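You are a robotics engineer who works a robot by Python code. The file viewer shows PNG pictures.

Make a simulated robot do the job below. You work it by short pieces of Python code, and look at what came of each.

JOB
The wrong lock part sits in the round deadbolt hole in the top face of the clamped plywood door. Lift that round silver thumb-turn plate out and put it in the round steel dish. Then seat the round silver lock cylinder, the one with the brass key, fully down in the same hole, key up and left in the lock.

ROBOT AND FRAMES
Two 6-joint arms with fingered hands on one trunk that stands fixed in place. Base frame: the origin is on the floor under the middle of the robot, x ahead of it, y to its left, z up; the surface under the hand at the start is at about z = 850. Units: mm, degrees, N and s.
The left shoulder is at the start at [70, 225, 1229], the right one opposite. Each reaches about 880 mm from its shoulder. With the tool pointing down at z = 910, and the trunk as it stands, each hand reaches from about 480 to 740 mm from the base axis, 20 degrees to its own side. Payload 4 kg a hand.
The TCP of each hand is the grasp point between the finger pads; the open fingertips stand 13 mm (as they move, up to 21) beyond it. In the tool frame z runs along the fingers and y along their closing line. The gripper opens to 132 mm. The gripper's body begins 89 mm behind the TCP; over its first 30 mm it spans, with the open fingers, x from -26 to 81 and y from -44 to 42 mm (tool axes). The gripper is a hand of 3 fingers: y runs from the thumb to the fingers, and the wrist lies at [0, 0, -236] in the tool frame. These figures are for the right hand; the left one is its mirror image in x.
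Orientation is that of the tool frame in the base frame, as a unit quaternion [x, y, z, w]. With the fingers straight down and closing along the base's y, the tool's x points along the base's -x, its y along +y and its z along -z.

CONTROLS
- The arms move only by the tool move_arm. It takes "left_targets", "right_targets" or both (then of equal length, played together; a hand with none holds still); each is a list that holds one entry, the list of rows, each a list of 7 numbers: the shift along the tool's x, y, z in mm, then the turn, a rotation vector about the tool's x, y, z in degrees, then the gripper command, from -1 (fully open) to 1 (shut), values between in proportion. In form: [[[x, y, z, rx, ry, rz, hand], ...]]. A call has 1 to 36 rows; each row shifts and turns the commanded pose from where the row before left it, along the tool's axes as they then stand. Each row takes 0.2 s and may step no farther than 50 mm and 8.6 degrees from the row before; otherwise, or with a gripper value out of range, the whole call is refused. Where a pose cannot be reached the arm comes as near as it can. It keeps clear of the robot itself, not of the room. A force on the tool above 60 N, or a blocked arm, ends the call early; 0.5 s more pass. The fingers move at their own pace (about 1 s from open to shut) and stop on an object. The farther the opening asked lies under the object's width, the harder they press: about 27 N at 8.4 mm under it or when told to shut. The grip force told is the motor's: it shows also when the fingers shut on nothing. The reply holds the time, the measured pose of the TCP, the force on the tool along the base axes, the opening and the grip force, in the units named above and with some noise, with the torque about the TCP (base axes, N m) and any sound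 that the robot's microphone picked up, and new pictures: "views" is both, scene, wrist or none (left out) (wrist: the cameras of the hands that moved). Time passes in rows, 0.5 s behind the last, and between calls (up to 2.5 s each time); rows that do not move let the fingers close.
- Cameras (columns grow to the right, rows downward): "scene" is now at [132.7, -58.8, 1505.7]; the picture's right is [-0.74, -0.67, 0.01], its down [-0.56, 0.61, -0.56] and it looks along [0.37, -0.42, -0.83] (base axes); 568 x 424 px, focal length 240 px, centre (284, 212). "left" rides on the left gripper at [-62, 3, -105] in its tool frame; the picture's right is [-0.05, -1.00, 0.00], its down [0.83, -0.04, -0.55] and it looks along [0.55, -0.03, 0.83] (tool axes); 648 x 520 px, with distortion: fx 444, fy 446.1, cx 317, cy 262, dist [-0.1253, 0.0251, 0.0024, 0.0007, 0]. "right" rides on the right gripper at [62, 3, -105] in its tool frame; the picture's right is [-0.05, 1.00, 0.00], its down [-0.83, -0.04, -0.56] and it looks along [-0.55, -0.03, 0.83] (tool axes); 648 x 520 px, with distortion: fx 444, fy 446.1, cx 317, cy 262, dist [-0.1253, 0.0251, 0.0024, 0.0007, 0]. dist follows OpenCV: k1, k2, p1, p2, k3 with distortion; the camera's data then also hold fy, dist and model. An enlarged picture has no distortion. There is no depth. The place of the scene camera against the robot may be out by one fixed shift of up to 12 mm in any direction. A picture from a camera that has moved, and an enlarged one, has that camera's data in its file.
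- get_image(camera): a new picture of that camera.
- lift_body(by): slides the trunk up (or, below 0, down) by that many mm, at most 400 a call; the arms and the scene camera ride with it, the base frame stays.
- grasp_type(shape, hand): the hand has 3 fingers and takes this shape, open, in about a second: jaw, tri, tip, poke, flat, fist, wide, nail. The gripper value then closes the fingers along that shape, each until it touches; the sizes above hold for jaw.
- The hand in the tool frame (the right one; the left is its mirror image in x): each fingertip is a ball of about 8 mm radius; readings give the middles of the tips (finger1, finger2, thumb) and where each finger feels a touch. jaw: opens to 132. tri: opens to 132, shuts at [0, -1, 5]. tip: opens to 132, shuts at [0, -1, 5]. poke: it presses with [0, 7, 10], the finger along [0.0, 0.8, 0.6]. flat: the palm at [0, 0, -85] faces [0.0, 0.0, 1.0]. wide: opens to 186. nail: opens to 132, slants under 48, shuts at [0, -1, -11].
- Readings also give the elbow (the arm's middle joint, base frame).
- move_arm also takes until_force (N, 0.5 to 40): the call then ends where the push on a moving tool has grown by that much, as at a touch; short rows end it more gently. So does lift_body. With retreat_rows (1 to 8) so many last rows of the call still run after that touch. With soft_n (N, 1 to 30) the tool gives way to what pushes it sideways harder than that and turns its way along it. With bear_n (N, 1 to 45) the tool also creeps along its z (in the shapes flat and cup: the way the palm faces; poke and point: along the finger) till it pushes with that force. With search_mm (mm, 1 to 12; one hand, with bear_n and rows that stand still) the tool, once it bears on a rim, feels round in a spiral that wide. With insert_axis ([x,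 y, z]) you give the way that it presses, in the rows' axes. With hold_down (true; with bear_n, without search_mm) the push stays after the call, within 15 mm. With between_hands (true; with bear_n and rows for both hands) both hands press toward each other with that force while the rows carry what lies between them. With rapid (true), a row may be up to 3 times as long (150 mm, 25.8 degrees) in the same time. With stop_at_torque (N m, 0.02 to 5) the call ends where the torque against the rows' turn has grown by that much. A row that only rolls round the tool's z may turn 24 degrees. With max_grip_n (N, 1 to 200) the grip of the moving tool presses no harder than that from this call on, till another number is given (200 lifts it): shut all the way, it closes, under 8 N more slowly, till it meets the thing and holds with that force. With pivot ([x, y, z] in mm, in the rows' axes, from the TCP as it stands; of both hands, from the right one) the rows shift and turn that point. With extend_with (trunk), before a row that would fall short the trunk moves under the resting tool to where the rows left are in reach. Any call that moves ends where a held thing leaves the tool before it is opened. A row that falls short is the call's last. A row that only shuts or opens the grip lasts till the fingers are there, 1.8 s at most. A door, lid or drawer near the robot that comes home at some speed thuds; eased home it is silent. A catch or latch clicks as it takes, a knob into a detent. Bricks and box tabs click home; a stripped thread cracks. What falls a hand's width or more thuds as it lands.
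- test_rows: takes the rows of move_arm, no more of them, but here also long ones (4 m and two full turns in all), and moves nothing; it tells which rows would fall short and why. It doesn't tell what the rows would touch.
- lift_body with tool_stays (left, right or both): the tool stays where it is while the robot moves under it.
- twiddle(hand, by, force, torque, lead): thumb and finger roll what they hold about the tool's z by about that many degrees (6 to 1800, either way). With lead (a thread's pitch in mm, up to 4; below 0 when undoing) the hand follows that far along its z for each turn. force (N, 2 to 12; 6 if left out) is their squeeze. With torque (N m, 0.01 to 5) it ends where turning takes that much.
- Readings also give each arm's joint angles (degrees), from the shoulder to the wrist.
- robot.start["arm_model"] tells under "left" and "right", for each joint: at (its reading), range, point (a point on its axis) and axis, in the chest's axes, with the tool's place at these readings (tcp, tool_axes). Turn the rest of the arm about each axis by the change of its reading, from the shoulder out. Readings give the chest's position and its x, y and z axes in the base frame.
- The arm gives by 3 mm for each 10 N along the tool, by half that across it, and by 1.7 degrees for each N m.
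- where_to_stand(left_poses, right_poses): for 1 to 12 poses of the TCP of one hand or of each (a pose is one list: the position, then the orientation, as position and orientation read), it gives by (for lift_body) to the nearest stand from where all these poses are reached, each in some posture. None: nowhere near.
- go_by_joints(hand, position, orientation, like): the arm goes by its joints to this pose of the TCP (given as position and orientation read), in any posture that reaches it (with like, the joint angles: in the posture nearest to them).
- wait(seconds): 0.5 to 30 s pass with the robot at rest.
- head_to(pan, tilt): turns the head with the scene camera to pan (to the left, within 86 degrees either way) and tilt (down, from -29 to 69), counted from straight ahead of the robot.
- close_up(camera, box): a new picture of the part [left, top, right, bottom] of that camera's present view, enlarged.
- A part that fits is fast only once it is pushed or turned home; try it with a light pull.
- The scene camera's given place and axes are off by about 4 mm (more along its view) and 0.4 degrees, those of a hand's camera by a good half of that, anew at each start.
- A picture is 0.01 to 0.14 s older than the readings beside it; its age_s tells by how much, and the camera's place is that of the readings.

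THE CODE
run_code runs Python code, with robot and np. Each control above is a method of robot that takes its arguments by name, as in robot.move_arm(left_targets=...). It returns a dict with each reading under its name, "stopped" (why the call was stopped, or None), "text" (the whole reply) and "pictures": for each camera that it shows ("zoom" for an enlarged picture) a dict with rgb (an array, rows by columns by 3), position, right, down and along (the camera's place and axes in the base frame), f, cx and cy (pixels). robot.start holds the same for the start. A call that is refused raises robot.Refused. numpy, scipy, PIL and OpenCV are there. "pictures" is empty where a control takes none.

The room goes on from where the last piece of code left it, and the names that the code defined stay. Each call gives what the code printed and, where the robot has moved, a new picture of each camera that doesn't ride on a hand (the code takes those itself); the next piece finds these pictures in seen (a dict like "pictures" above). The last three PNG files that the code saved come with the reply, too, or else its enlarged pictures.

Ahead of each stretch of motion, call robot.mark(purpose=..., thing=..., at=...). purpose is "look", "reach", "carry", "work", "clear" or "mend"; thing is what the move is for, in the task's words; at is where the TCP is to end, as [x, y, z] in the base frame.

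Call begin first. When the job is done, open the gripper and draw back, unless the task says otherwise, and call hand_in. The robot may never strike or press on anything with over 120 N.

Request:
begin()

```text
The code runs in /workdir/runs/start0.
t: 0.0
left_position: [547.2, 225.4, 1152.4]
left_orientation: [-0.001, 1.0, 0.0, -0.001]
left_contact_force: [0.2, -0.7, 0.0]
left_wrist_torque: [0.0, 0.0, 0.04]
left_width: 131.7
left_finger_force: 0.0
left_shape: jaw
left_fingertips: [[-12.0, 74.4, 5.2], [12.6, 74.2, 4.9], [-0.2, -74.7, 3.7]]
left_joint angles: [157.1, 0.0, 0.0, 93.8, 0.0, -62.3, 90.0]
left_elbow: [226.0, 224.5, 1514.5]
right_position: [438.5, -447.6, 1056.0]
right_orientation: [-0.005, 1.0, -0.006, -0.025]
right_contact_force: [0.6, 0.0, 0.5]
right_wrist_torque: [-0.01, 0.0, 0.01]
right_width: 132.2
right_finger_force: 0.0
right_shape: jaw
right_fingertips: [[11.6, 74.5, 4.5], [-12.3, 73.9, 5.4], [0.3, -74.9, 3.8]]
right_joint angles: [171.8, 61.2, 0.0, 108.3, -65.0, -75.4, -73.8]
right_elbow: [123.5, -509.9, 1378.8]
trunk travel left (down, up): [-762.0, 78.0]
chest position: [23.9, -0.9, 1227.9]
chest axes: [[0.9998, 0.0001, -0.0191], [-0.0001, 1.0, 0.0], [0.0191, 0.0, 0.9998]]
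head pan, tilt: [-47.8, 55.3]
at 0 s; pictures: scene
```

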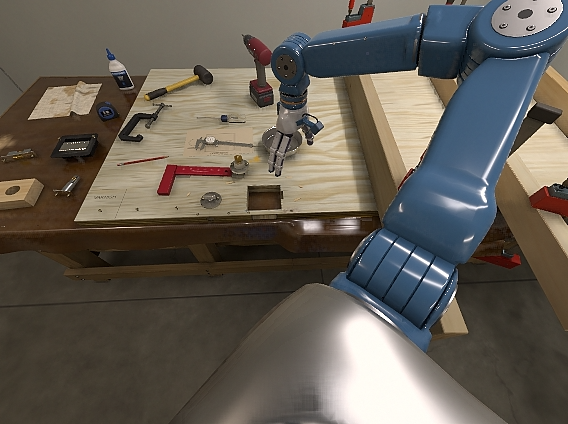

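```python
import numpy as np, cv2, json
from PIL import Image
print(robot.start.keys())
print({k:v for k,v in robot.start.items() if k not in ('pictures','text')})
p=robot.start['pictures']['scene']
print({k:v for k,v in p.items() if k!='rgb'})
r=robot.close_up(camera='scene',box=[180,115,320,220])
z=r['pictures']['zoom']; print({k:v for k,v in z.items() if k!='rgb'}, z['rgb'].shape)
Image.fromarray(z['rgb']).save('z1.png')
r=robot.get_image(camera='right')
w=r['pictures']['right']; print({k:v for k,v in w.items() if k!='rgb'})
Image.fromarray(w['rgb']).save('r1.png')
r=robot.get_image(camera='left')
wl=r['pictures']['left']; print({k:v for k,v in wl.items() if k!='rgb'})
Image.fromarray(wl['rgb']).save('l1.png')
```

```text
dict_keys(['stopped', 'text', 't', 'left_position', 'left_orientation', 'left_contact_force', 'left_wrist_torque', 'left_width', 'left_finger_force', 'left_shape', 'left_fingertips', 'left_joint angles', 'left_elbow', 'right_position', 'right_orientation', 'right_contact_force', 'right_wrist_torque', 'right_width', 'right_finger_force', 'right_shape', 'right_fingertips', 'right_joint angles', 'right_elbow', 'trunk travel left (down, up)', 'chest position', 'chest axes', 'head pan, tilt', 'pictures', 'arm_model'])
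{'stopped': None, 't': 0.0, 'left_position': [547.2, 225.4, 1152.4], 'left_orientation': [-0.001, 1.0, 0.0, -0.001], 'left_contact_force': [0.2, -0.7, 0.0], 'left_wrist_torque': [0.0, 0.0, 0.04], 'left_width': 131.7, 'left_finger_force': 0.0, 'left_shape': 'jaw', 'left_fingertips': [[-12.0, 74.4, 5.2], [12.6, 74.2, 4.9], [-0.2, -74.7, 3.7]], 'left_joint angles': [157.1, 0.0, 0.0, 93.8, 0.0, -62.3, 90.0], 'left_elbow': [226.0, 224.5, 1514.5], 'right_position': [438.5, -447.6, 1056.0], 'right_orientation': [-0.005, 1.0, -0.006, -0.025], 'right_contact_force': [0.6, 0.0, 0.5], 'right_wrist_torque': [-0.01, 0.0, 0.01], 'right_width': 132.2, 'right_finger_force': 0.0, 'right_shape': 'jaw', 'right_fingertips': [[11.6, 74.5, 4.5], [-12.3, 73.9, 5.4], [0.3, -74.9, 3.8]], 'right_joint angles': [171.8, 61.2, 0.0, 108.3, -65.0, -75.4, -73.8], 'right_elbow': [123.5, -509.9, 1378.8], 'trunk travel left (down, up)': [-762.0, 78.0], 'chest position': [23.9, -0.9, 1227.9], 'chest axes': [[0.9998, 0.0001, -0.0191], [-0.0001, 1.0, 0.0], [0.0191, 0.0, 0.9998]], 'head pan, tilt': [-47.8, 55.3], 'arm_model': {'left': {'at': [157.08, -0.01, 0.0, 93.79, 0.01, -62.28, 89.99], 'range': [[-66.0, 170.0], [-23.0, 147.0], [0.0, 0.0], [2.0, 144.0], [-164.0, 164.0], [-115.0, 115.0], [-172.0, 172.0]], 'point': [[46.6, 155.0, 1.3], [46.6, 225.0, 1.3], [82.5, 225.0, 91.2], [194.3, 224.9, 289.6], [298.9, 224.9, 272.8], [493.5, 224.9, 179.5], [495.6, 224.9, 124.5]], 'axis': [[0.0, -1.0, 0.0], [-0.9283, 0.0, 0.3718], [0.0, 0.0, 0.0], [0.0001, 1.0, 0.0002], [-0.9017, 0.0, 0.4323], [0.0, -1.0, -0.0001], [-0.0367, -0.0001, 0.9993]], 'slides': [False, False, False, False, False, False, False], 'tcp': [502.2, 224.9, -56.7], 'tool_axes': [[-0.9993, 0.0002, -0.0367], [0.0002, 1.0, 0.0001], [0.0367, 0.0001, -0.9993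]]}, 'right': {'at': [171.78, 61.21, 0.0, 108.26, -65.01, -75.36, -73.77], 'range': [[-66.0, 170.0], [-23.0, 147.0], [0.0, 0.0], [2.0, 144.0], [-164.0, 164.0], [-115.0, 115.0], [-172.0, 172.0]], 'point': [[46.6, -155.0, 1.3], [46.6, -225.0, 1.3], [52.3, -309.8, 47.6], [95.6, -507.7, 151.7], [200.4, -504.8, 137.0], [399.8, -445.5, 79.3], [399.1, -446.2, 24.3]], 'axis': [[0.0, -1.0, 0.0], [0.9923, 0.0, -0.124], [0.0, 0.0, 0.0], [0.1087, 0.4815, 0.8697], [0.9236, 0.2746, -0.2675], [0.2873, -0.9578, 0.0087], [-0.0122, -0.0127, -0.9998]], 'slides': [False, False, False, False, False, False, False], 'tcp': [396.9, -448.5, -157.0], 'tool_axes': [[-0.9999, -0.0081, 0.0123], [-0.0082, 0.9999, -0.0126], [-0.0122, -0.0127, -0.9998]]}}}
{'position': array([ 132.7,  -58.8, 1505.7]), 'right': array([-0.7404, -0.672 ,  0.0141]), 'down': array([-0.563 ,  0.6085, -0.5593]), 'along': array([ 0.3673, -0.4221, -0.8288]), 'f': 239.7, 'cx': 284.0, 'cy': 212.0, 'age_s': 0.042}
{'position': array([ 132.7,  -58.8, 1505.7]), 'right': array([-0.7404, -0.672 ,  0.0141]), 'down': array([-0.563 ,  0.6085, -0.5593]), 'along': array([ 0.3673, -0.4221, -0.8288]), 'f': 968.0, 'cx': 421.3, 'cy': 391.7, 'age_s': 0.042} (424, 568, 3)
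{'position': array([ 380.3, -446. , 1163.3]), 'right': array([ 0.0434,  0.999 , -0.0147]), 'down': array([ 0.858 , -0.0297,  0.5127]), 'along': array([ 0.5117, -0.0349, -0.8584]), 'f': 444.0, 'cx': 317.0, 'cy': 262.0, 'fy': 446.1, 'dist': array([-0.1253,  0.0251,  0.0024,  0.0007,  0.    ]), 'model': 'radial', 'age_s': 0.034}
{'position': array([ 611.3,  228.4, 1255.4]), 'right': array([ 0.0505, -0.9988, -0.001 ]), 'down': array([-0.8301, -0.0425,  0.5559]), 'along': array([-0.5553, -0.0273, -0.8313]), 'f': 444.0, 'cx': 317.0, 'cy': 262.0, 'fy': 446.1, 'dist': array([-0.1253,  0.0251,  0.0024,  0.0007,  0.    ]), 'model': 'radial', 'age_s': 0.027}
at 0 s; pictures: z1.png, r1.png, l1.png
```

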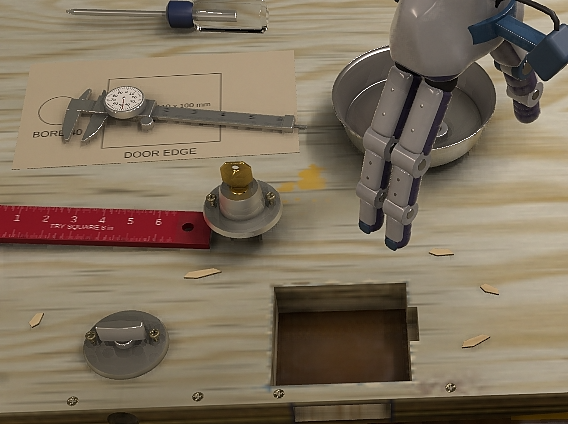

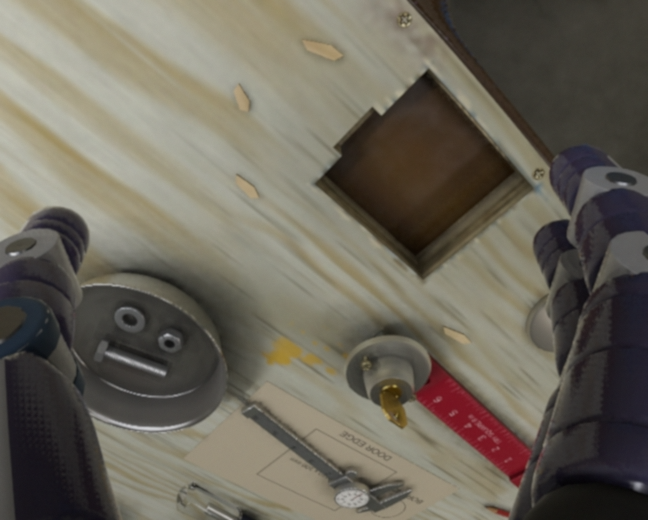

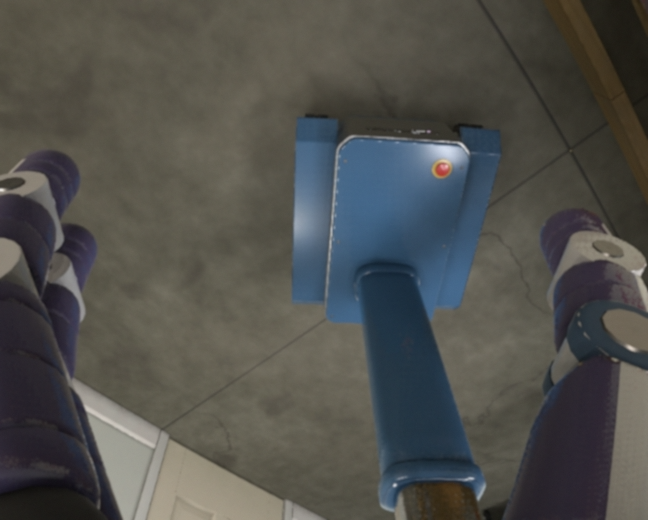

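```python
from scipy.spatial.transform import Rotation as Rot
def cu(cam,box,name=None):
    z=robot.close_up(camera=cam,box=box)['pictures']['zoom']
    if name: Image.fromarray(z['rgb']).save(name)
    return z
def ray(p,u,v):
    if 'dist' in p and p.get('dist') is not None:
        K=np.array([[p['f'],0,p['cx']],[0,p.get('fy',p['f']),p['cy']],[0,0,1]])
        x,y=cv2.undistortPoints(np.array([[[u,v]]],float),K,np.array(p['dist']))[0,0]
    else:
        x=(u-p['cx'])/p['f']; y=(v-p['cy'])/p.get('fy',p['f'])
    d=x*np.array(p['right'])+y*np.array(p['down'])+np.array(p['along'])
    return np.array(p['position'],float),d/np.linalg.norm(d)
def onz(p,u,v,z):
    o,d=ray(p,u,v); return o+d*(z-o[2])/d[2]
def proj(p,P):
    q=np.array(P,float)-np.array(p['position'])
    x,y,zz=q@np.array(p['right']),q@np.array(p['down']),q@np.array(p['along'])
    x/=zz;y/=zz
    if 'dist' in p and p.get('dist') is not None:
        k1,k2,p1,p2,k3=p['dist']; r2=x*x+y*y; f=1+k1*r2+k2*r2*r2+k3*r2**3
        x,y=x*f+2*p1*x*y+p2*(r2+2*x*x), y*f+p1*(r2+2*y*y)+2*p2*x*y
    return np.array([p['f']*x+p['cx'],p.get('fy',p['f'])*y+p['cy']])
def tri(*rs):
    A=np.zeros((3,3));b=np.zeros(3)
    for o,d in rs:
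        M=np.eye(3)-np.outer(d,d);A+=M;b+=M@o
    P=np.linalg.solve(A,b)
    return P,[np.linalg.norm(np.cross(P-o,d)) for o,d in rs]
zA=cu('scene',[193,184,231,212],'a.png')
zB=cu('scene',[220,150,260,180],'b.png')
zC=cu('right',[330,325,460,435],'c.png')
for z in (zA,zB,zC): print(z['rgb'].shape,z['f'],z['cx'],z['cy'])
```

```text
(424, 568, 3) 3583.0 1360.2 421.3
(424, 568, 3) 3387.9 905.9 876.3
(520, 648, 3) 2017.9 -40.4 -285.4
at 0 s; pictures: a.png, b.png, c.png
```

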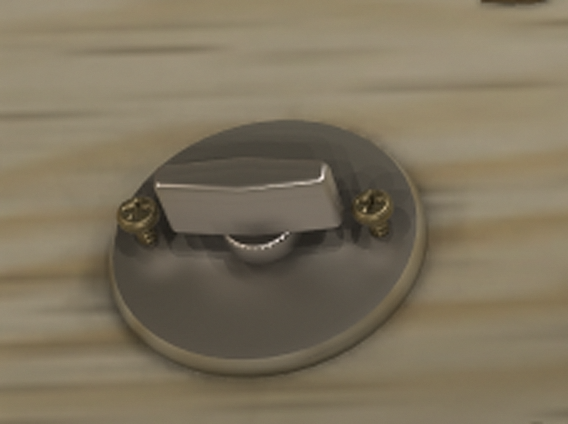

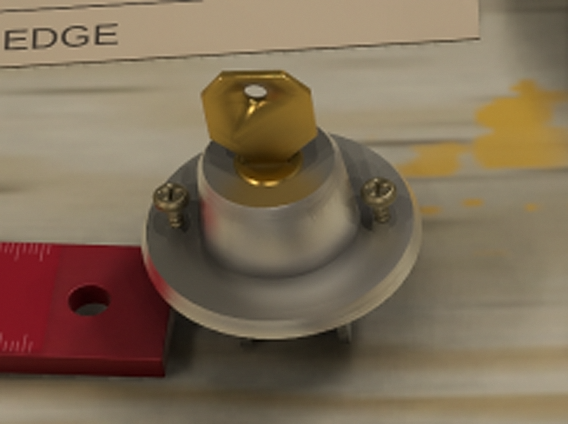

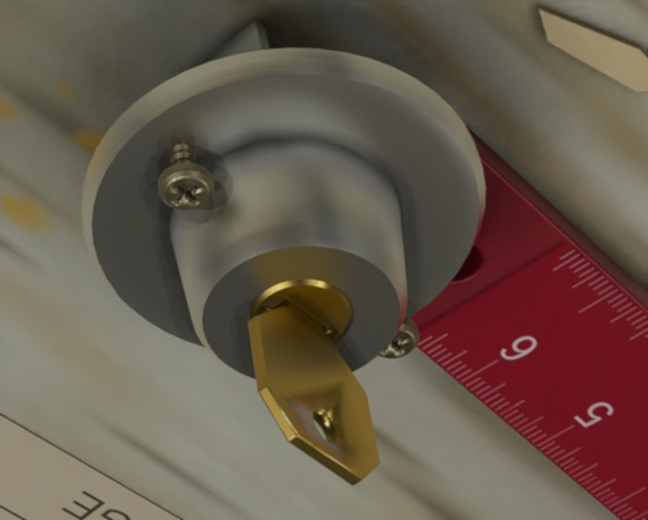

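```python
print('keyhole',tri(ray(zB,256,92),ray(zC,324,419)))
print('screwR',tri(ray(zB,379,188),ray(zC,185,190)))
print('screwL',tri(ray(zB,170,194),ray(zC,399,343)))
z1=z=None
z1=cu('scene',[180,115,320,220])
# corners of the square pocket
for a,b in [((274,287),(423,279)),((406,282),(316,183)),((412,381),(429,69)),((272,385),(533,186)),((450,387),(404,19)),((279,394),(539,174)),((203,273),(456,335)),((441,252),(246,186)),((489,289),(241,97)),((476,342),(322,49))]:
    print(a,tri(ray(z1,*a),ray(w,*b)))
zD=cu('right',[50,255,250,440],'d.png')
zE=cu('scene',[255,120,310,162],'e.png')
zF=cu('right',[490,270,600,370],'f.png')
```

```text
keyhole (array([ 640.2361795 , -403.34249252,  947.69865833]), [np.float64(0.6856434395153509), np.float64(0.685643439515209)])
screwR (array([ 624.26340906, -422.52137027,  913.55660684]), [np.float64(0.8466634966867918), np.float64(0.8466634966869494)])
screwL (array([ 657.64308154, -385.10255701,  916.73641188]), [np.float64(0.29136951254297616), np.float64(0.29136951254309795)])
(274, 287) (array([ 574.42789744, -375.18052012,  872.6320677 ]), [np.float64(2.204117829723442), np.float64(2.20411782972343)])
(406, 282) (array([ 492.9301613 , -454.54258133,  875.62306214]), [np.float64(3.8469046388171964), np.float64(3.84690463881691)])
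(412, 381) (array([ 419.59996734, -382.01970843,  878.15378435]), [np.float64(3.4836102737115264), np.float64(3.4836102737115295)])
(272, 385) (array([ 497.40564536, -303.66814347,  878.12960391]), [np.float64(3.1572978457186798), np.float64(3.1572978457185945)])
(450, 387) (array([ 391.89275975, -397.81034779,  880.52535899]), [np.float64(4.801423931893881), np.float64(4.801423931893987)])
(279, 394) (array([ 487.75370329, -301.45576923,  878.52968071]), [np.float64(2.463213970844043), np.float64(2.463213970844076)])
(203, 273) (array([ 628.93069041, -343.21446017,  875.61946287]), [np.float64(1.3526785096232956), np.float64(1.3526785096234162)])
(441, 252) (array([ 495.27014071, -503.49272051,  871.76578228]), [np.float64(4.686125843214628), np.float64(4.686125843214718)])
(489, 289) (array([ 433.60782266, -496.75529244,  879.21615165]), [np.float64(5.777680162994195), np.float64(5.777680162994262)])
(476, 342) (array([ 406.70661197, -446.03845282,  879.05428222]), [np.float64(4.318010761004157), np.float64(4.318010761004416)])
at 0 s; pictures: d.png, e.png, f.png
```

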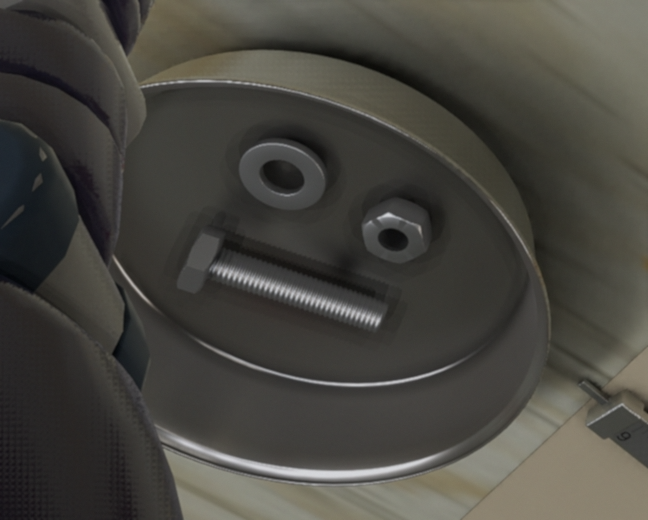

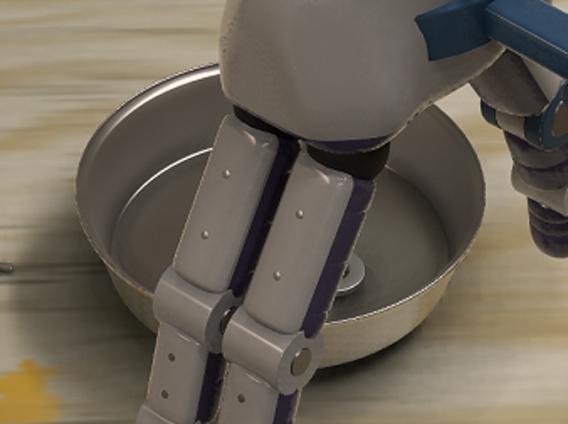

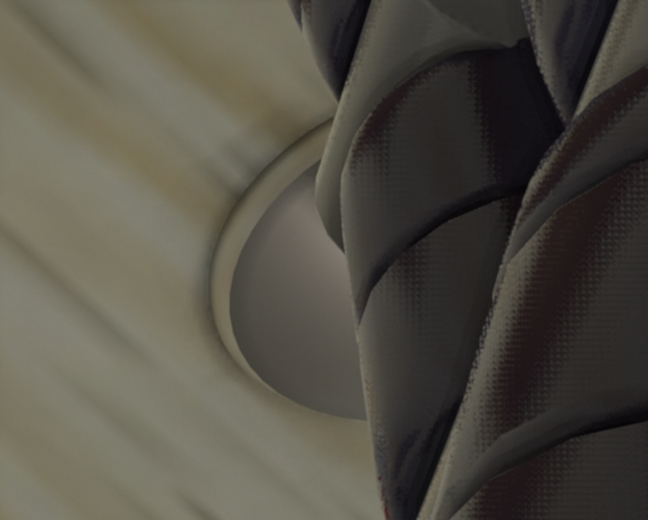

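```python
S=robot.start
def pose(r,h='right'):
    return np.array(r[h+'_position'],float),Rot.from_quat(r[h+'_orientation'])
P0,R0=pose(S)
zG=cu('scene',[262,135,322,180])
im=zG['rgb'].copy()
for t in S['right_fingertips']:
    W=P0+R0.apply(t); uv=proj(zG,W); print(W,uv)
    d=np.linalg.norm(W-zG['position'])
    cv2.circle(im,tuple(int(round(a)) for a in uv),int(8*zG['f']/d),(0,255,0),1)
Image.fromarray(im).save('g.png')
im=w['rgb'].copy()
for t in S['right_fingertips']:
    W=P0+R0.apply(t); uv=proj(w,W); print(W,uv)
    d=np.linalg.norm(W-w['position'])
    cv2.circle(im,tuple(int(round(a)) for a in uv),int(8*w['f']/d),(0,255,0),1)
Image.fromarray(im).save('h.png')
for zz in (850,865,878):
    print(zz,'plate',onz(zA,268,240,zz+4),onz(zA,110,262,zz+4),onz(zA,422,215,zz+4))
big=cu('scene',[0,0,568,424]); 
Image.fromarray(cu('scene',[60,40,400,290])['rgb']).resize((1136,848),Image.LANCZOS).save('i.png')
```

```text
[ 425.92366976 -373.27661284 1051.21146793] [164.01221051 351.28131327]
[ 449.75388164 -373.65588606 1049.12408828] [102.09925874 312.72559482]
[ 438.78168896 -522.54029456 1053.09949954] [468.50851459  59.86829583]
[ 425.92366976 -373.27661284 1051.21146793] [591.55862013 188.45167463]
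[ 449.75388164 -373.65588606 1049.12408828] [567.6227779  258.78788363]
[ 438.78168896 -522.54029456 1053.09949954] [ 74.52405357 248.69805503]
850 plate [ 635.95743006 -259.65952646  854.        ] [ 656.95463536 -231.76622672  854.        ] [ 616.07707689 -287.76888847  854.        ]
865 plate [ 624.37409194 -255.03639787  869.        ] [ 644.88801033 -227.78511056  869.        ] [ 604.95131941 -282.49877442  869.        ]
878 plate [ 614.33519891 -251.02968644  882.        ] [ 634.43026864 -224.33480989  882.        ] [ 595.30899625 -277.93134224  882.        ]
at 0 s; pictures: g.png, h.png, i.png
```

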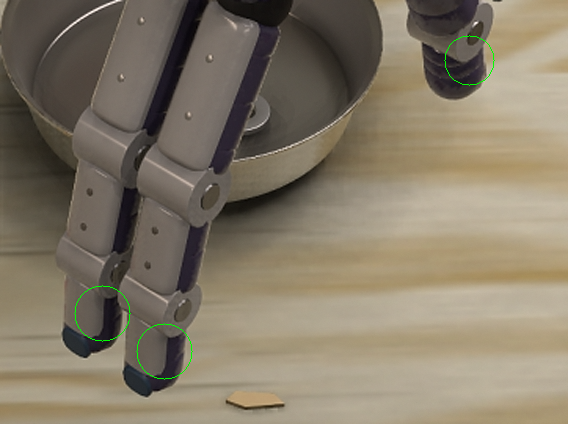

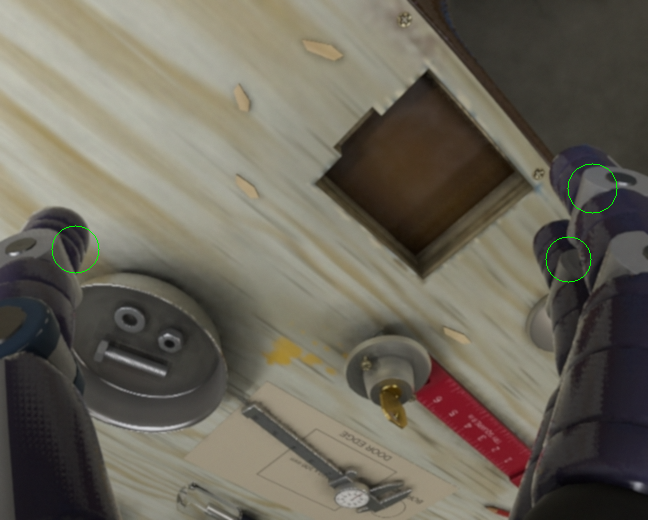

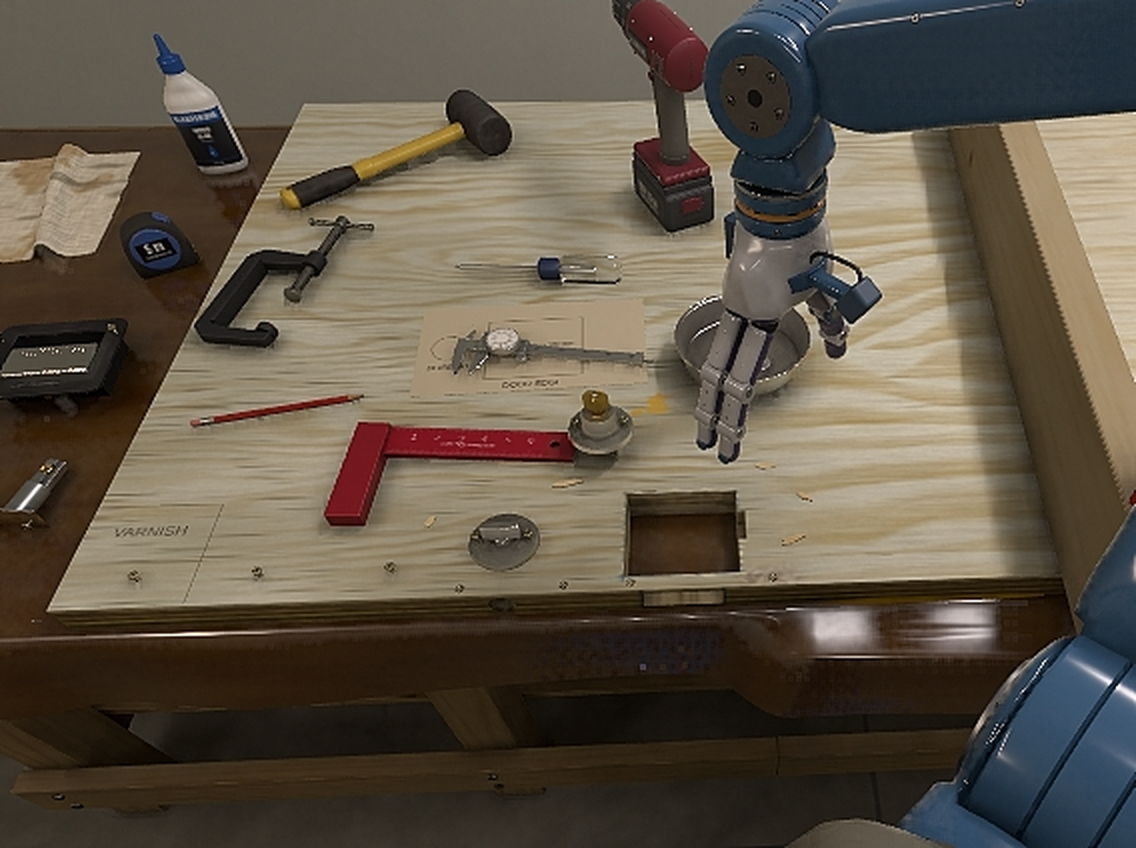

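```python
from scipy.spatial.transform import Slerp
from scipy.optimize import least_squares
def Rdown(yaw):  # yaw 0: tool y along base +y
    return Rot.from_euler('z',yaw,degrees=True)*Rot.from_quat([0,1,0,0])
def g_of(width): return float(np.clip(1-2*width/132,-1,1))
def rows_from(P,R,poses):
    rows=[]
    for (Pn,Rn,g) in poses:
        d=R.inv().apply(np.array(Pn)-P); rv=(R.inv()*Rn).as_rotvec(degrees=True)
        rows.append([float(a) for a in d]+[float(a) for a in rv]+[float(g)])
        P,R=np.array(Pn,float),Rn
    return rows
def ease(n):
    t=np.arange(1,n+1)/n
    return 0.5-0.5*np.cos(np.pi*t)
def bez(ctrl,s):
    c=[np.array(a,float) for a in ctrl]
    while len(c)>1: c=[(1-s)*a+s*b for a,b in zip(c[:-1],c[1:])]
    return c[0]
def path(ctrl,Ra,Rb,ga,gb,n):
    ss=np.linspace(0,1,400); pts=np.array([bez(ctrl,s) for s in ss])
    L=np.r_[0,np.cumsum(np.linalg.norm(np.diff(pts,axis=0),axis=1))]
    sl=Slerp([0,1],Rot.concatenate([Ra,Rb])); out=[]
    for e in ease(n):
        p=np.array([np.interp(e*L[-1],L,pts[:,k]) for k in range(3)])
        out.append((p,sl(min(e,1.0)),ga+(gb-ga)*e))
    return out
def show(r):
    for k in ('stopped','t','right_position','right_orientation','right_contact_force','right_wrist_torque','right_width','right_finger_force','right_fingertips','right_joint angles','chest position'):
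        print(k,r.get(k))
# dish rim
rim=[(77,185),(100,125),(150,88),(215,64),(455,113),(485,190),(465,255),(400,305),(340,322),(110,275)]
for zz in (900,910,920):
    pts=np.array([onz(zE,u,v,zz) for u,v in rim])
    f=least_squares(lambda c:np.hypot(pts[:,0]-c[0],pts[:,1]-c[1])-c[2],[580,-560,60]); print(zz,f.x,np.abs(f.fun).max())
rimw=[(145,88),(250,83),(400,130),(500,215),(549,330),(500,425),(350,483),(230,468),(160,440)]
for zz in (900,910,920):
    pts=np.array([onz(zD,u,v,zz) for u,v in rimw])
    f=least_squares(lambda c:np.hypot(pts[:,0]-c[0],pts[:,1]-c[1])-c[2],[580,-560,60]); print('w',zz,f.x,np.abs(f.fun).max())
print('bar',onz(zA,155,183,900),onz(zA,330,176,900),'screws',onz(zA,139,212,888),onz(zA,373,205,888))
for yaw in (48,):
    poses=[([610,-252,990],Rdown(yaw),0),([610,-252,895],Rdown(yaw),0),([610,-252,990],Rdown(yaw),0),([590,-570,990],Rdown(yaw),0),([590,-570,920],Rdown(yaw),0),([641,-404,990],Rdown(yaw),0),([641,-404,920],Rdown(yaw),0)]
    print(robot.test_rows(right_targets=[rows_from(P0,R0,poses)])['text'])
```

```text
900 [ 635.37570584 -615.3669572    78.71164787] 2.4934160475173144
910 [ 627.07661884 -606.1781347    77.41213246] 2.452250568300613
920 [ 618.77753164 -596.9893129    76.11261707] 2.41108434857658
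w 900 [ 633.79685009 -619.31042411   82.86218191] 1.1114468492077805
w 910 [ 624.16916877 -612.72818231   79.71511839] 1.0692347296956513
w 920 [ 614.54148741 -606.14594062   76.56805489] 1.0270225319282247
bar [ 629.9728015  -238.70661301  900.        ] [ 604.35929859 -265.03632124  900.        ] screws [ 635.95412131 -235.10684506  888.        ] [ 600.68687564 -270.40255583  888.        ]
every row is in reach
right fingertips at the last pose, as now bent (base frame): [[577.0, -365.0, 916.0], [593.0, -347.0, 916.0], [695.0, -456.0, 917.0]]
at 0 s; pictures: scene
```

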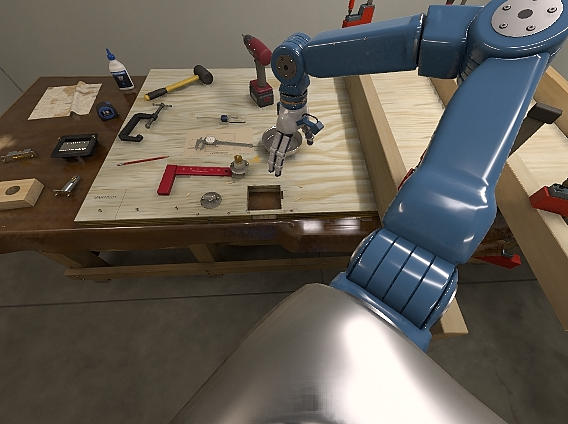

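```python
cmd={'P':P0.copy(),'R':R0,'g':-1.0}
def go(poses,**kw):
    rows=rows_from(cmd['P'],cmd['R'],poses)
    r=robot.move_arm(right_targets=[rows],**kw)
    if r['stopped'] is None:
        cmd['P'],cmd['R'],cmd['g']=np.array(poses[-1][0],float),poses[-1][1],poses[-1][2]
    else:
        cmd['P'],cmd['R']=pose(r); cmd['g']=poses[-1][2]
    return r
tgt=[612,-252,975]
robot.mark(purpose='reach',thing='round silver thumb-turn plate',at=[612,-252,897])
r=go(path([P0,[600,-265,1050],tgt],R0,Rdown(45),-1,g_of(56),12),views='both')
show(r); r2=r
w2=r['pictures']['right']; s2=r['pictures']['scene']
Image.fromarray(w2['rgb']).save('w2.png')
print({k:v for k,v in w2.items() if k!='rgb'})
```

```text
stopped None
t 3.5
right_position [610.9, -252.3, 975.9]
right_orientation [-0.379, 0.925, -0.001, 0.002]
right_contact_force [-0.7, -0.4, -0.1]
right_wrist_torque [0.0, 0.0, -0.04]
right_width 55.7
right_finger_force 0.1
right_fingertips [[12.4, 35.6, 4.6], [-11.7, 36.1, 5.8], [0.5, -36.8, 3.5]]
right_joint angles [130.8, 4.0, 0.0, 83.3, -3.5, -46.2, -135.3]
chest position [23.5, -0.9, 1227.9]
{'position': array([ 564. , -293.4, 1080.7]), 'right': array([-0.6644,  0.7474, -0.0025]), 'down': array([0.619 , 0.5521, 0.5586]), 'along': array([ 0.4189,  0.3696, -0.8294]), 'f': 444.0, 'cx': 317.0, 'cy': 262.0, 'fy': 446.1, 'dist': array([-0.1253,  0.0251,  0.0024,  0.0007,  0.    ]), 'model': 'radial', 'age_s': 0.017}
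at 4 s; pictures: scene, w2.png
```

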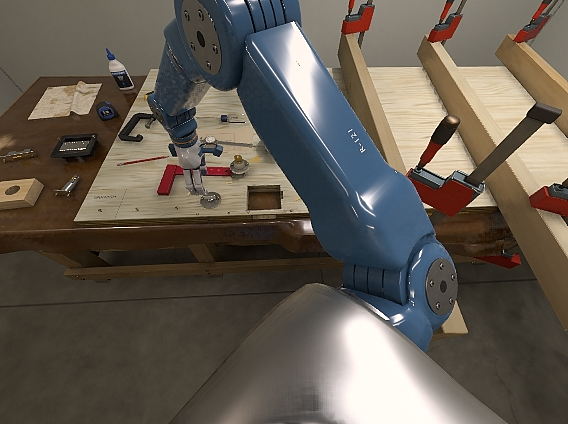

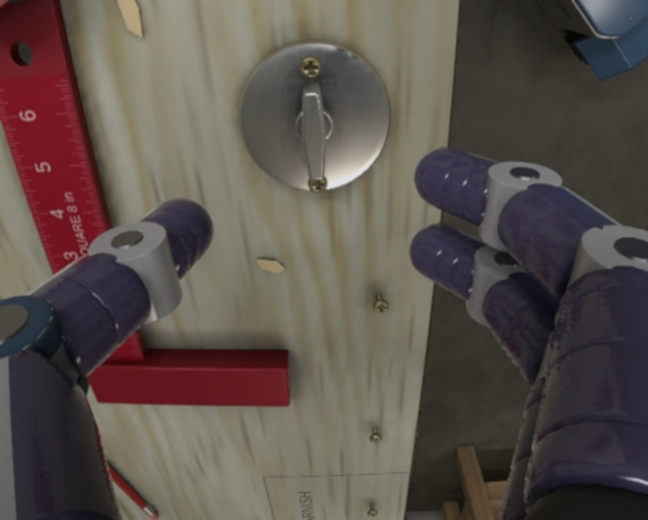

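```python
zH=cu('right',[225,30,405,200],'h.png')
P2,R2=pose(r2)
im=w2['rgb'].copy()
for t in r2['right_fingertips']:
    W=P2+R2.apply(t); uv=proj(w2,W); print(W,uv)
    d=np.linalg.norm(W-w2['position'])
    cv2.circle(im,tuple(int(round(a)) for a in uv),int(8*w2['f']/d),(0,255,0),1)
Image.fromarray(im).save('g.png')
zI=cu('scene',[170,155,250,215])
im=zI['rgb'].copy()
for t in r2['right_fingertips']:
    W=P2+R2.apply(t); uv=proj(zI,W); print(W,uv)
    d=np.linalg.norm(W-zI['position'])
    cv2.circle(im,tuple(int(round(a)) for a in uv),int(8*zI['f']/d),(0,255,0),1)
Image.fromarray(im).save('i.png')
```

```text
[ 577.10650935 -235.63696144  971.1436216 ] [446.09870429 183.01276086]
[ 593.93229404 -218.37097044  970.01290331] [438.49829667 255.79572209]
[ 636.38036048 -278.87223876  972.52252212] [187.72343763 235.37020775]
[ 577.10650935 -235.63696144  971.1436216 ] [264.48245759 255.63237312]
[ 593.93229404 -218.37097044  970.01290331] [204.44318516 259.73896875]
[ 636.38036048 -278.87223876  972.52252212] [258.9113933 121.3365636]
at 4 s; pictures: h.png, g.png, i.png
```

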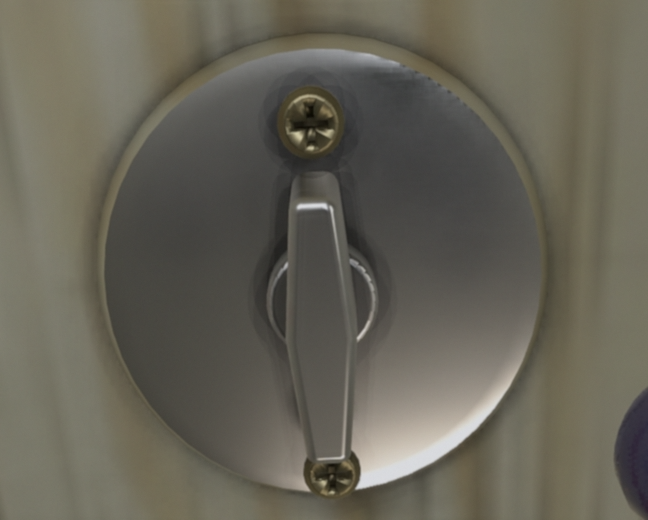

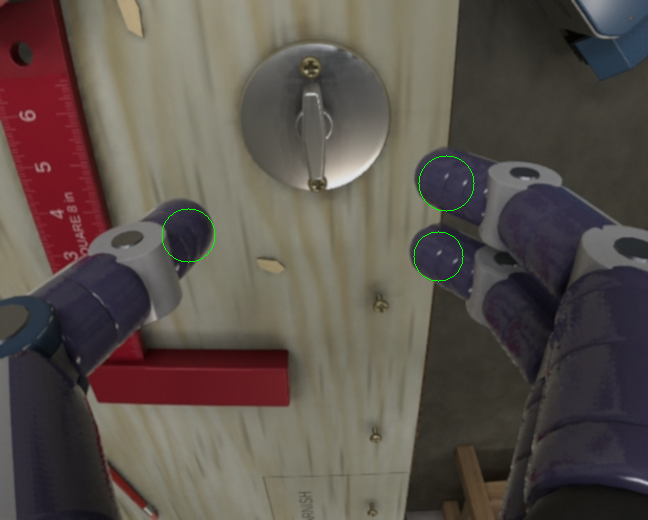

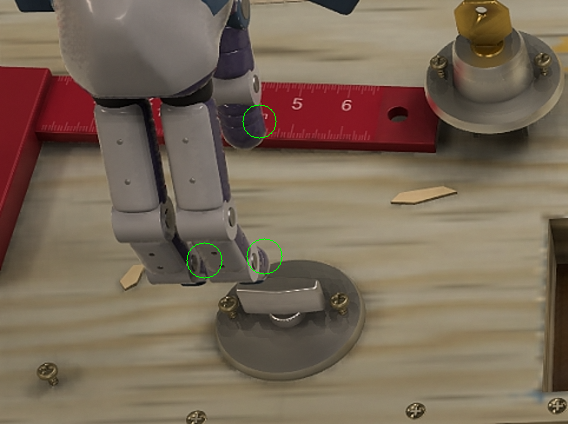

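```python
zJ=cu('right',[0,0,220,200],'j.png')
zK=cu('scene',[205,155,250,185],'k.png')
print('screw a',tri(ray(zH,311,124),ray(zA,372,205)))
print('screw b',tri(ray(zH,332,478),ray(zA,138,211)))
print('6',tri(ray(w2,28,116),ray(zC,519,347)),tri(ray(w2,28,116),ray(zI,346,105)))
print('5',tri(ray(w2,43,168),ray(zC,594,414)),tri(ray(w2,43,168),ray(zI,297,104)))
print('bar top',tri(ray(zH,318,461),ray(zA,157,181)),tri(ray(zH,315,205),ray(zA,327,172)))
```

```text
screw a (array([ 592.59462014, -270.90854489,  895.06610487]), [np.float64(4.127610672093253), np.float64(4.12761067209324)])
screw b (array([ 629.90117845, -235.24915674,  892.22015275]), [np.float64(2.87523694482467), np.float64(2.8752369448247164)])
6 (array([ 684.8510301 , -356.78712489,  894.0191938 ]), [np.float64(0.31754080645532307), np.float64(0.3175408064552674)]) (array([ 691.14069277, -354.33936426,  888.32503973]), [np.float64(5.126541899906094), np.float64(5.1265418999060195)])
5 (array([ 703.10701792, -340.69325757,  894.73421082]), [np.float64(0.28591529474328387), np.float64(0.2859152947432307)]) (array([ 729.26437251, -346.037884  ,  865.24975623]), [np.float64(4.06561379503466), np.float64(4.065613795034815)])
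bar top (array([ 626.79914222, -240.79829806,  900.06639077]), [np.float64(3.157102300230614), np.float64(3.1571023002305623)]) (array([ 597.95845024, -265.69692372,  906.193516  ]), [np.float64(3.6811693922982607), np.float64(3.681169392298439)])
at 4 s; pictures: j.png, k.png
```

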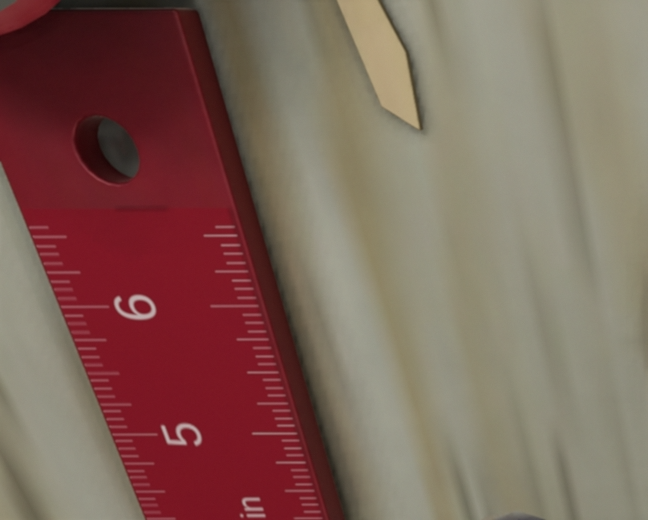

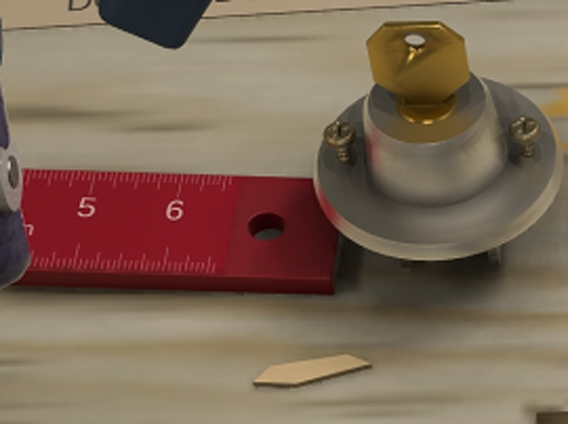

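```python
# pictures: (pic, kind, pose id, hand pose)
def basis(p): return np.array([p['right'],p['down'],p['along']],float)
obs=[]
def add(name,p,uv,cam,sig=1.0):
    o,d=ray(p,*uv); obs.append((name,o,d,cam,sig,basis(p)))
for n,l in {
 '6':[(zJ,(135,307),'w2'),(zC,(519,347),'w1'),(zK,(175,209),'s')],
 '5':[(zJ,(182,434),'w2'),(zC,(594,414),'w1'),(zK,(87,207),'s')],
 'chipL':[(zJ,(420,129),'w2'),(zK,(253,383),'s'),(w,(470,343),'w1')],
 'keyhole':[(zB,(256,92),'s'),(zC,(324,419),'w1')],
 'csR':[(zB,(379,188),'s'),(zC,(185,190),'w1')],
 'csL':[(zB,(170,194),'s'),(zC,(399,343),'w1')],
 'psR':[(zA,(372,205),'s'),(zH,(311,124),'w2')],
 'psL':[(zA,(138,211),'s'),(zH,(332,478),'w2')],
 'barL':[(zA,(160,176),'s'),(zH,(329,461),'w2')],
 'barR':[(zA,(326,171),'s'),(zH,(315,206),'w2')],
 'loose':[(zI,(48,371),'s'),(w2,(380,305),'w2')],
 'rulhole':[(zK,(266,226),'s'),(zJ,(106,149),'w2')],
 'p1':[(z1,(274,287),'s'),(w,(423,279),'w1')],
 'p2':[(z1,(406,282),'s'),(w,(316,183),'w1')],
 'p3':[(z1,(412,381),'s'),(w,(429,69),'w1')],
 'p4':[(z1,(272,385),'s'),(w,(533,186),'w1')],
 'e1':[(z1,(450,387),'s'),(w,(404,19),'w1')],
 'e2':[(z1,(279,394),'s'),(w,(539,174),'w1')],
 'c1':[(z1,(441,252),'s'),(w,(246,186),'w1')],
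 'c2':[(z1,(489,289),'s'),(w,(241,97),'w1')],
 'c3':[(z1,(476,342),'s'),(w,(322,49),'w1')],
 }.items():
    for p,uv,c in l: add(n,p,uv,c)
known={}
def ftip(r,i):
    P,R=pose(r); return P+R.apply(r['right_fingertips'][i])
known['t0']=ftip(S,2); add('t0',zG,(453,72),'s',4)
known['t2']=ftip(r2,2); add('t2',zI,(244,129),'s',4)
flat=['chipL','p1','p2','p3','p4','e1','e2','c1','c2','c3']
def bundle(verbose=True):
    names=sorted({o[0] for o in obs}-set(known)); cams=sorted({o[3] for o in obs}-{'s'})
    X0=[]
    for n in names: X0+=list(tri(*[(o[1],o[2]) for o in obs if o[0]==n])[0])
    nc=12+6*len(cams)
    def unpack(x):
        return x[:6],x[6:12],{c:x[12+6*i:18+6*i] for i,c in enumerate(cams)},x[nc],{n:x[nc+1+3*i:nc+4+3*i] for i,n in enumerate(names)}
    def res(x):
        sc,mt,pc,zd,pts=unpack(x); out=[]
        for n,o,d,c,sig,B in obs:
            P=known[n] if n in known else pts[n]
            if c=='s': o2=o+sc[:3]; rv=sc[3:]
            else: o2=o+B.T@mt[:3]+pc[c][:3]; rv=B.T@mt[3:]+pc[c][3:]
            d2=Rot.from_rotvec(rv,degrees=True).apply(d); q=P-o2; L=np.linalg.norm(q)
            out+=list(np.cross(q/L,d2)/(sig*(0.0008 if c=='s' else 0.0016)))
        out+=list(sc[:3]/7)+list(sc[3:]/0.3)+list(mt[:3]/1.5)+list(mt[3:]/0.2)
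        for c in cams: out+=list(pc[c][:3]/0.7)+list(pc[c][3:]/0.25)
        out+=[(pts[n][2]-zd)/0.7 for n in flat]
        return np.array(out)
    f=least_squares(res,np.r_[np.zeros(nc),880,X0],loss='soft_l1')
    sc,mt,pc,zd,pts=unpack(f.x)
    if verbose:
        np.set_printoptions(precision=2,suppress=True)
        print('cost',f.cost,'scene',sc,'mount',mt,'door z',zd)
        for c in cams: print(c,pc[c])
        for n in names: print(n,pts[n])
    return sc,mt,pc,zd,pts
sc,mt,pc,zd,pts=bundle()
print(np.linalg.norm(pts['5']-pts['6']),np.linalg.norm(pts['psR']-pts['psL']),np.linalg.norm(pts['csR']-pts['csL']))
```

```text
cost 11.583016772800248 scene [-1.86 -2.59  4.1  -0.06  0.14 -0.33] mount [ 1.05  0.72  0.41 -0.06  0.14 -0.09] door z 887.5854300293466
w1 [ 0.24  0.25  0.13  0.08 -0.05  0.12]
w2 [ 0.   -0.07 -0.14  0.04 -0.03  0.1 ]
5 [ 701.01 -338.    897.8 ]
6 [ 683.52 -354.01  896.93]
barL [ 618.69 -243.56  912.77]
barR [ 594.36 -267.73  912.67]
c1 [ 486.76 -499.3   887.65]
c2 [ 429.53 -495.87  887.63]
c3 [ 403.68 -446.13  887.4 ]
chipL [ 626.73 -331.68  887.86]
csL [ 643.13 -385.33  931.05]
csR [ 609.25 -420.98  929.87]
e1 [ 389.19 -399.12  887.49]
e2 [ 482.83 -304.4   887.65]
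keyhole [ 625.56 -402.92  961.36]
loose [ 656.14 -163.73  894.13]
p1 [ 563.9  -375.99  887.39]
p2 [ 486.16 -453.07  887.97]
p3 [ 416.27 -383.35  887.27]
p4 [ 491.99 -306.61  887.57]
psL [ 624.16 -238.08  901.27]
psR [ 589.34 -273.04  900.28]
rulhole [ 662.44 -368.17  894.39]
23.721560778933643 49.34985218569038 49.19950241960483
at 4 s; pictures: none, as the robot has not moved
```

```python
tgt=[607.3,-255.3,911]
robot.mark(purpose='reach',thing='round silver thumb-turn plate',at=tgt)
r=go(path([cmd['P'],[607.3,-255.3,950],tgt],cmd['R'],Rdown(45),cmd['g'],g_of(34),7),views='both')
show(r); r3=r
w3=r['pictures']['right']
Image.fromarray(w3['rgb']).save('w3.png')
zL=cu('right',[195,110,445,330],'l.png')
zM=cu('scene',[185,170,240,215],'m.png')
```

```text
stopped None
t 5.4
right_position [606.4, -256.7, 912.1]
right_orientation [-0.379, 0.925, 0.0, 0.001]
right_contact_force [0.1, 0.5, -0.9]
right_wrist_torque [0.02, -0.01, 0.02]
right_width 33.5
right_finger_force 0.1
right_fingertips [[11.6, 24.4, 4.7], [-12.2, 24.3, 5.8], [0.9, -24.4, 3.6]]
right_joint angles [123.5, 4.6, 0.0, 82.9, -3.8, -39.2, -135.6]
chest position [23.5, -0.9, 1227.9]
at 5 s; pictures: scene, w3.png, l.png, m.png
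```

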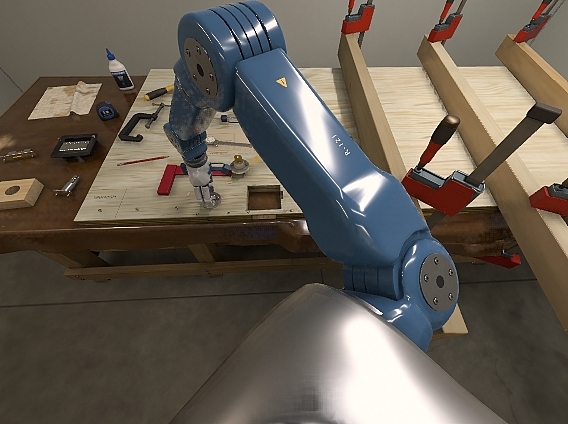

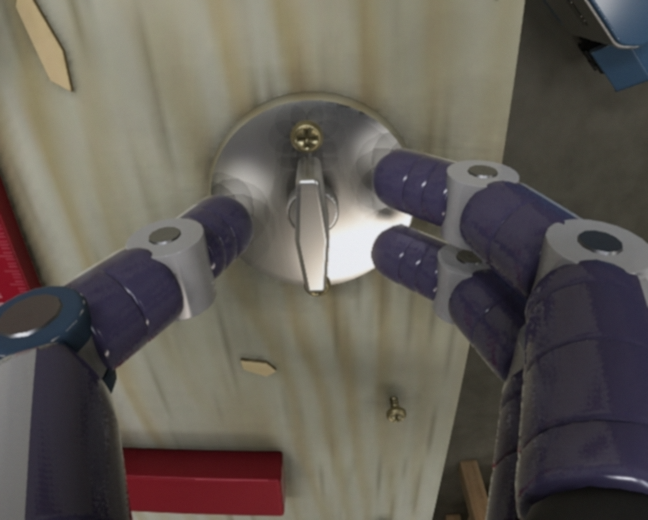

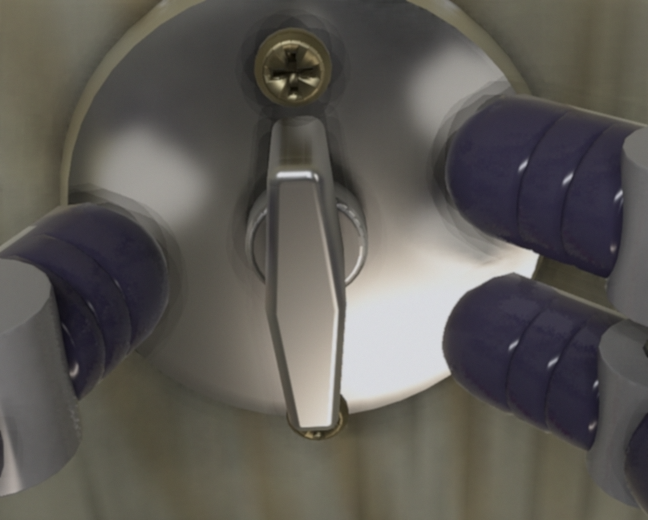

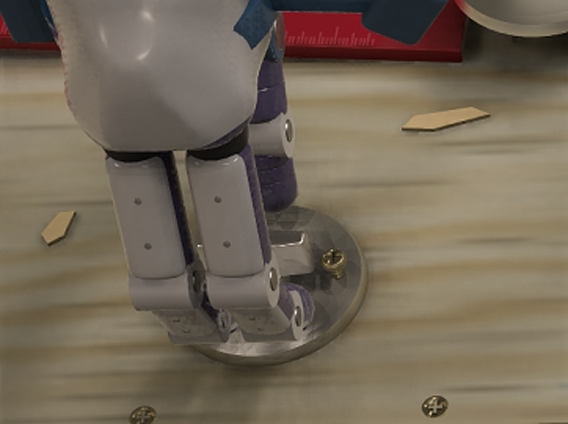

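```python
add('psR',zL,(293,71),'w3'); add('barR',zL,(296,176),'w3'); add('barL',zL,(317,428),'w3')
add('loose',w3,(396,414),'w3'); add('chipL',w3,(72,91),'w3')
sc,mt,pc,zd,pts=bundle()
P3,R3=pose(r3)
for n in ('barL','barR','psL','psR'): print(n,R3.inv().apply(pts[n]-P3))
```

```text
cost 13.908276904148362 scene [-0.56 -3.47  2.98 -0.06  0.16 -0.36] mount [ 1.3   1.06  0.51 -0.01  0.12 -0.12] door z 888.2267336557045
w1 [ 0.23  0.23  0.11  0.07 -0.04  0.09]
w2 [-0.35 -0.53  0.15  0.    0.04  0.08]
w3 [ 0.37  0.52 -0.27 -0.03 -0.04  0.06]
5 [ 700.23 -338.34  898.3 ]
6 [ 682.77 -354.31  897.46]
barL [ 617.75 -244.    913.7 ]
barR [ 593.84 -268.22  913.53]
c1 [ 486.56 -499.14  888.28]
c2 [ 429.49 -495.7   888.26]
c3 [ 403.72 -446.07  888.04]
chipL [ 625.92 -332.1   888.48]
csL [ 642.41 -385.52  931.59]
csR [ 608.63 -421.04  930.44]
e1 [ 389.28 -399.17  888.14]
e2 [ 482.68 -304.77  888.3 ]
keyhole [ 624.89 -403.03  961.84]
loose [ 655.05 -164.7   895.56]
p1 [ 563.47 -376.18  888.04]
p2 [ 485.97 -453.02  888.61]
p3 [ 416.29 -383.45  887.92]
p4 [ 491.81 -306.98  888.23]
psL [ 623.37 -238.64  902.18]
psR [ 588.74 -273.48  901.08]
rulhole [ 661.71 -368.45  894.99]
barL [-17.01   1.08  -1.57]
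barR [17.03  0.61 -1.46]
psL [-24.75   0.97   9.96]
psR [24.38  0.44 10.97]
at 5 s; pictures: none, as the robot has not moved
```

```python
robot.mark(purpose='reach',thing='round silver thumb-turn plate',at=list(cmd['P']))
r=go([(cmd['P'],cmd['R'],1.0)],max_grip_n=22)
show(r); r4=r; print(r['text'])
zN=cu('right',[195,110,445,330],'n.png')
```

```text
stopped None
t 7.3
right_position [606.5, -256.7, 912.2]
right_orientation [-0.379, 0.925, 0.0, 0.001]
right_contact_force [-0.1, -0.7, 0.4]
right_wrist_torque [-0.04, 0.01, -0.03]
right_width 4.9
right_finger_force 21.8
right_fingertips [[12.4, 11.0, 4.9], [-12.3, 11.0, 4.3], [0.3, -8.5, 2.7]]
right_joint angles [123.5, 4.6, 0.0, 82.9, -3.8, -39.2, -135.6]
chest position [23.7, -0.9, 1227.9]
t: 7.3
left_position: [547.5, 226.2, 1151.3]
left_orientation: [-0.001, 1.0, 0.0, -0.002]
left_contact_force: [-0.2, -0.5, -0.4]
left_mean force: [-0.11, 0.04, 0.12]
left_wrist_torque: [0.01, -0.04, -0.01]
left_width: 131.7
left_finger_force: 0.0
left_shape: jaw
left_fingertips: [[-12.0, 74.4, 5.2], [12.6, 74.2, 4.9], [-0.2, -74.7, 3.7]]
left_joint angles: [157.0, 0.0, 0.0, 93.9, 0.0, -62.2, 90.0]
left_elbow: [226.0, 224.5, 1514.5]
right_position: [606.5, -256.7, 912.2]
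right_orientation: [-0.379, 0.925, 0.0, 0.001]
right_contact_force: [-0.1, -0.7, 0.4]
right_mean force: [0.07, -0.13, 0.04]
right_wrist_torque: [-0.04, 0.01, -0.03]
right_width: 4.9
right_finger_force: 21.8
right_shape: jaw
right_fingertips: [[12.4, 11.0, 4.9], [-12.3, 11.0, 4.3], [0.3, -8.5, 2.7]]
right_touch: [[10.6, 5.4, 4.7], [-11.6, 5.1, 4.6], [-1.0, -2.7, 3.5]]
right_joint angles: [123.5, 4.6, 0.0, 82.9, -3.8, -39.2, -135.6]
right_elbow: [355.4, -249.7, 1380.8]
right joints allow a turn about the tool's z of: [300.0, -30.0]
trunk travel left (down, up): [-762.0, 78.0]
chest position: [23.7, -0.9, 1227.9]
chest axes: [[0.9998, 0.0, -0.0193], [0.0, 1.0, 0.0], [0.0193, 0.0, 0.9998]]
head pan, tilt: [-47.8, 55.3]
at 7 s; pictures: scene, n.png
```

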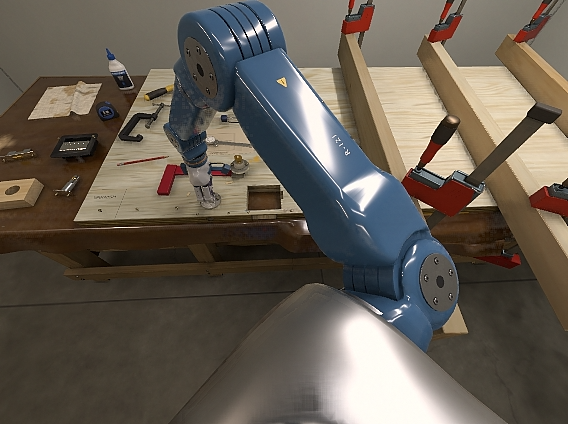

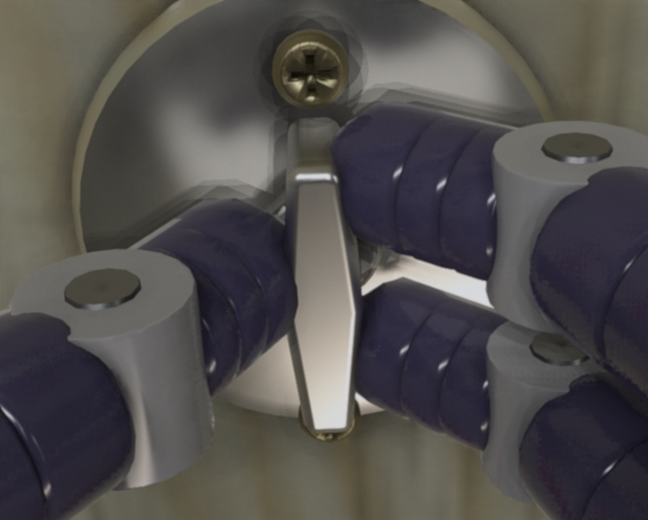

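```python
tgt=cmd['P']+[0,0,55]
robot.mark(purpose='carry',thing='round silver thumb-turn plate',at=list(tgt))
r=go(path([cmd['P'],tgt],cmd['R'],cmd['R'],1,1,7),until_force=15,views='both')
show(r); r5=r
w5=r['pictures']['right']; Image.fromarray(w5['rgb']).save('w5.png')
zO=cu('scene',[180,165,235,215],'o.png')
```

```text
stopped None
t 10.2
right_position [606.9, -256.9, 967.9]
right_orientation [-0.379, 0.925, 0.0, 0.001]
right_contact_force [0.1, -0.2, 0.2]
right_wrist_torque [-0.01, -0.01, 0.01]
right_width 4.5
right_finger_force 22.3
right_fingertips [[12.4, 11.0, 4.9], [-12.3, 11.0, 4.3], [0.2, -9.3, 4.1]]
right_joint angles [130.6, 4.7, 0.0, 84.6, -4.2, -44.7, -135.3]
chest position [23.6, -0.9, 1227.9]
at 10 s; pictures: scene, w5.png, o.png
```

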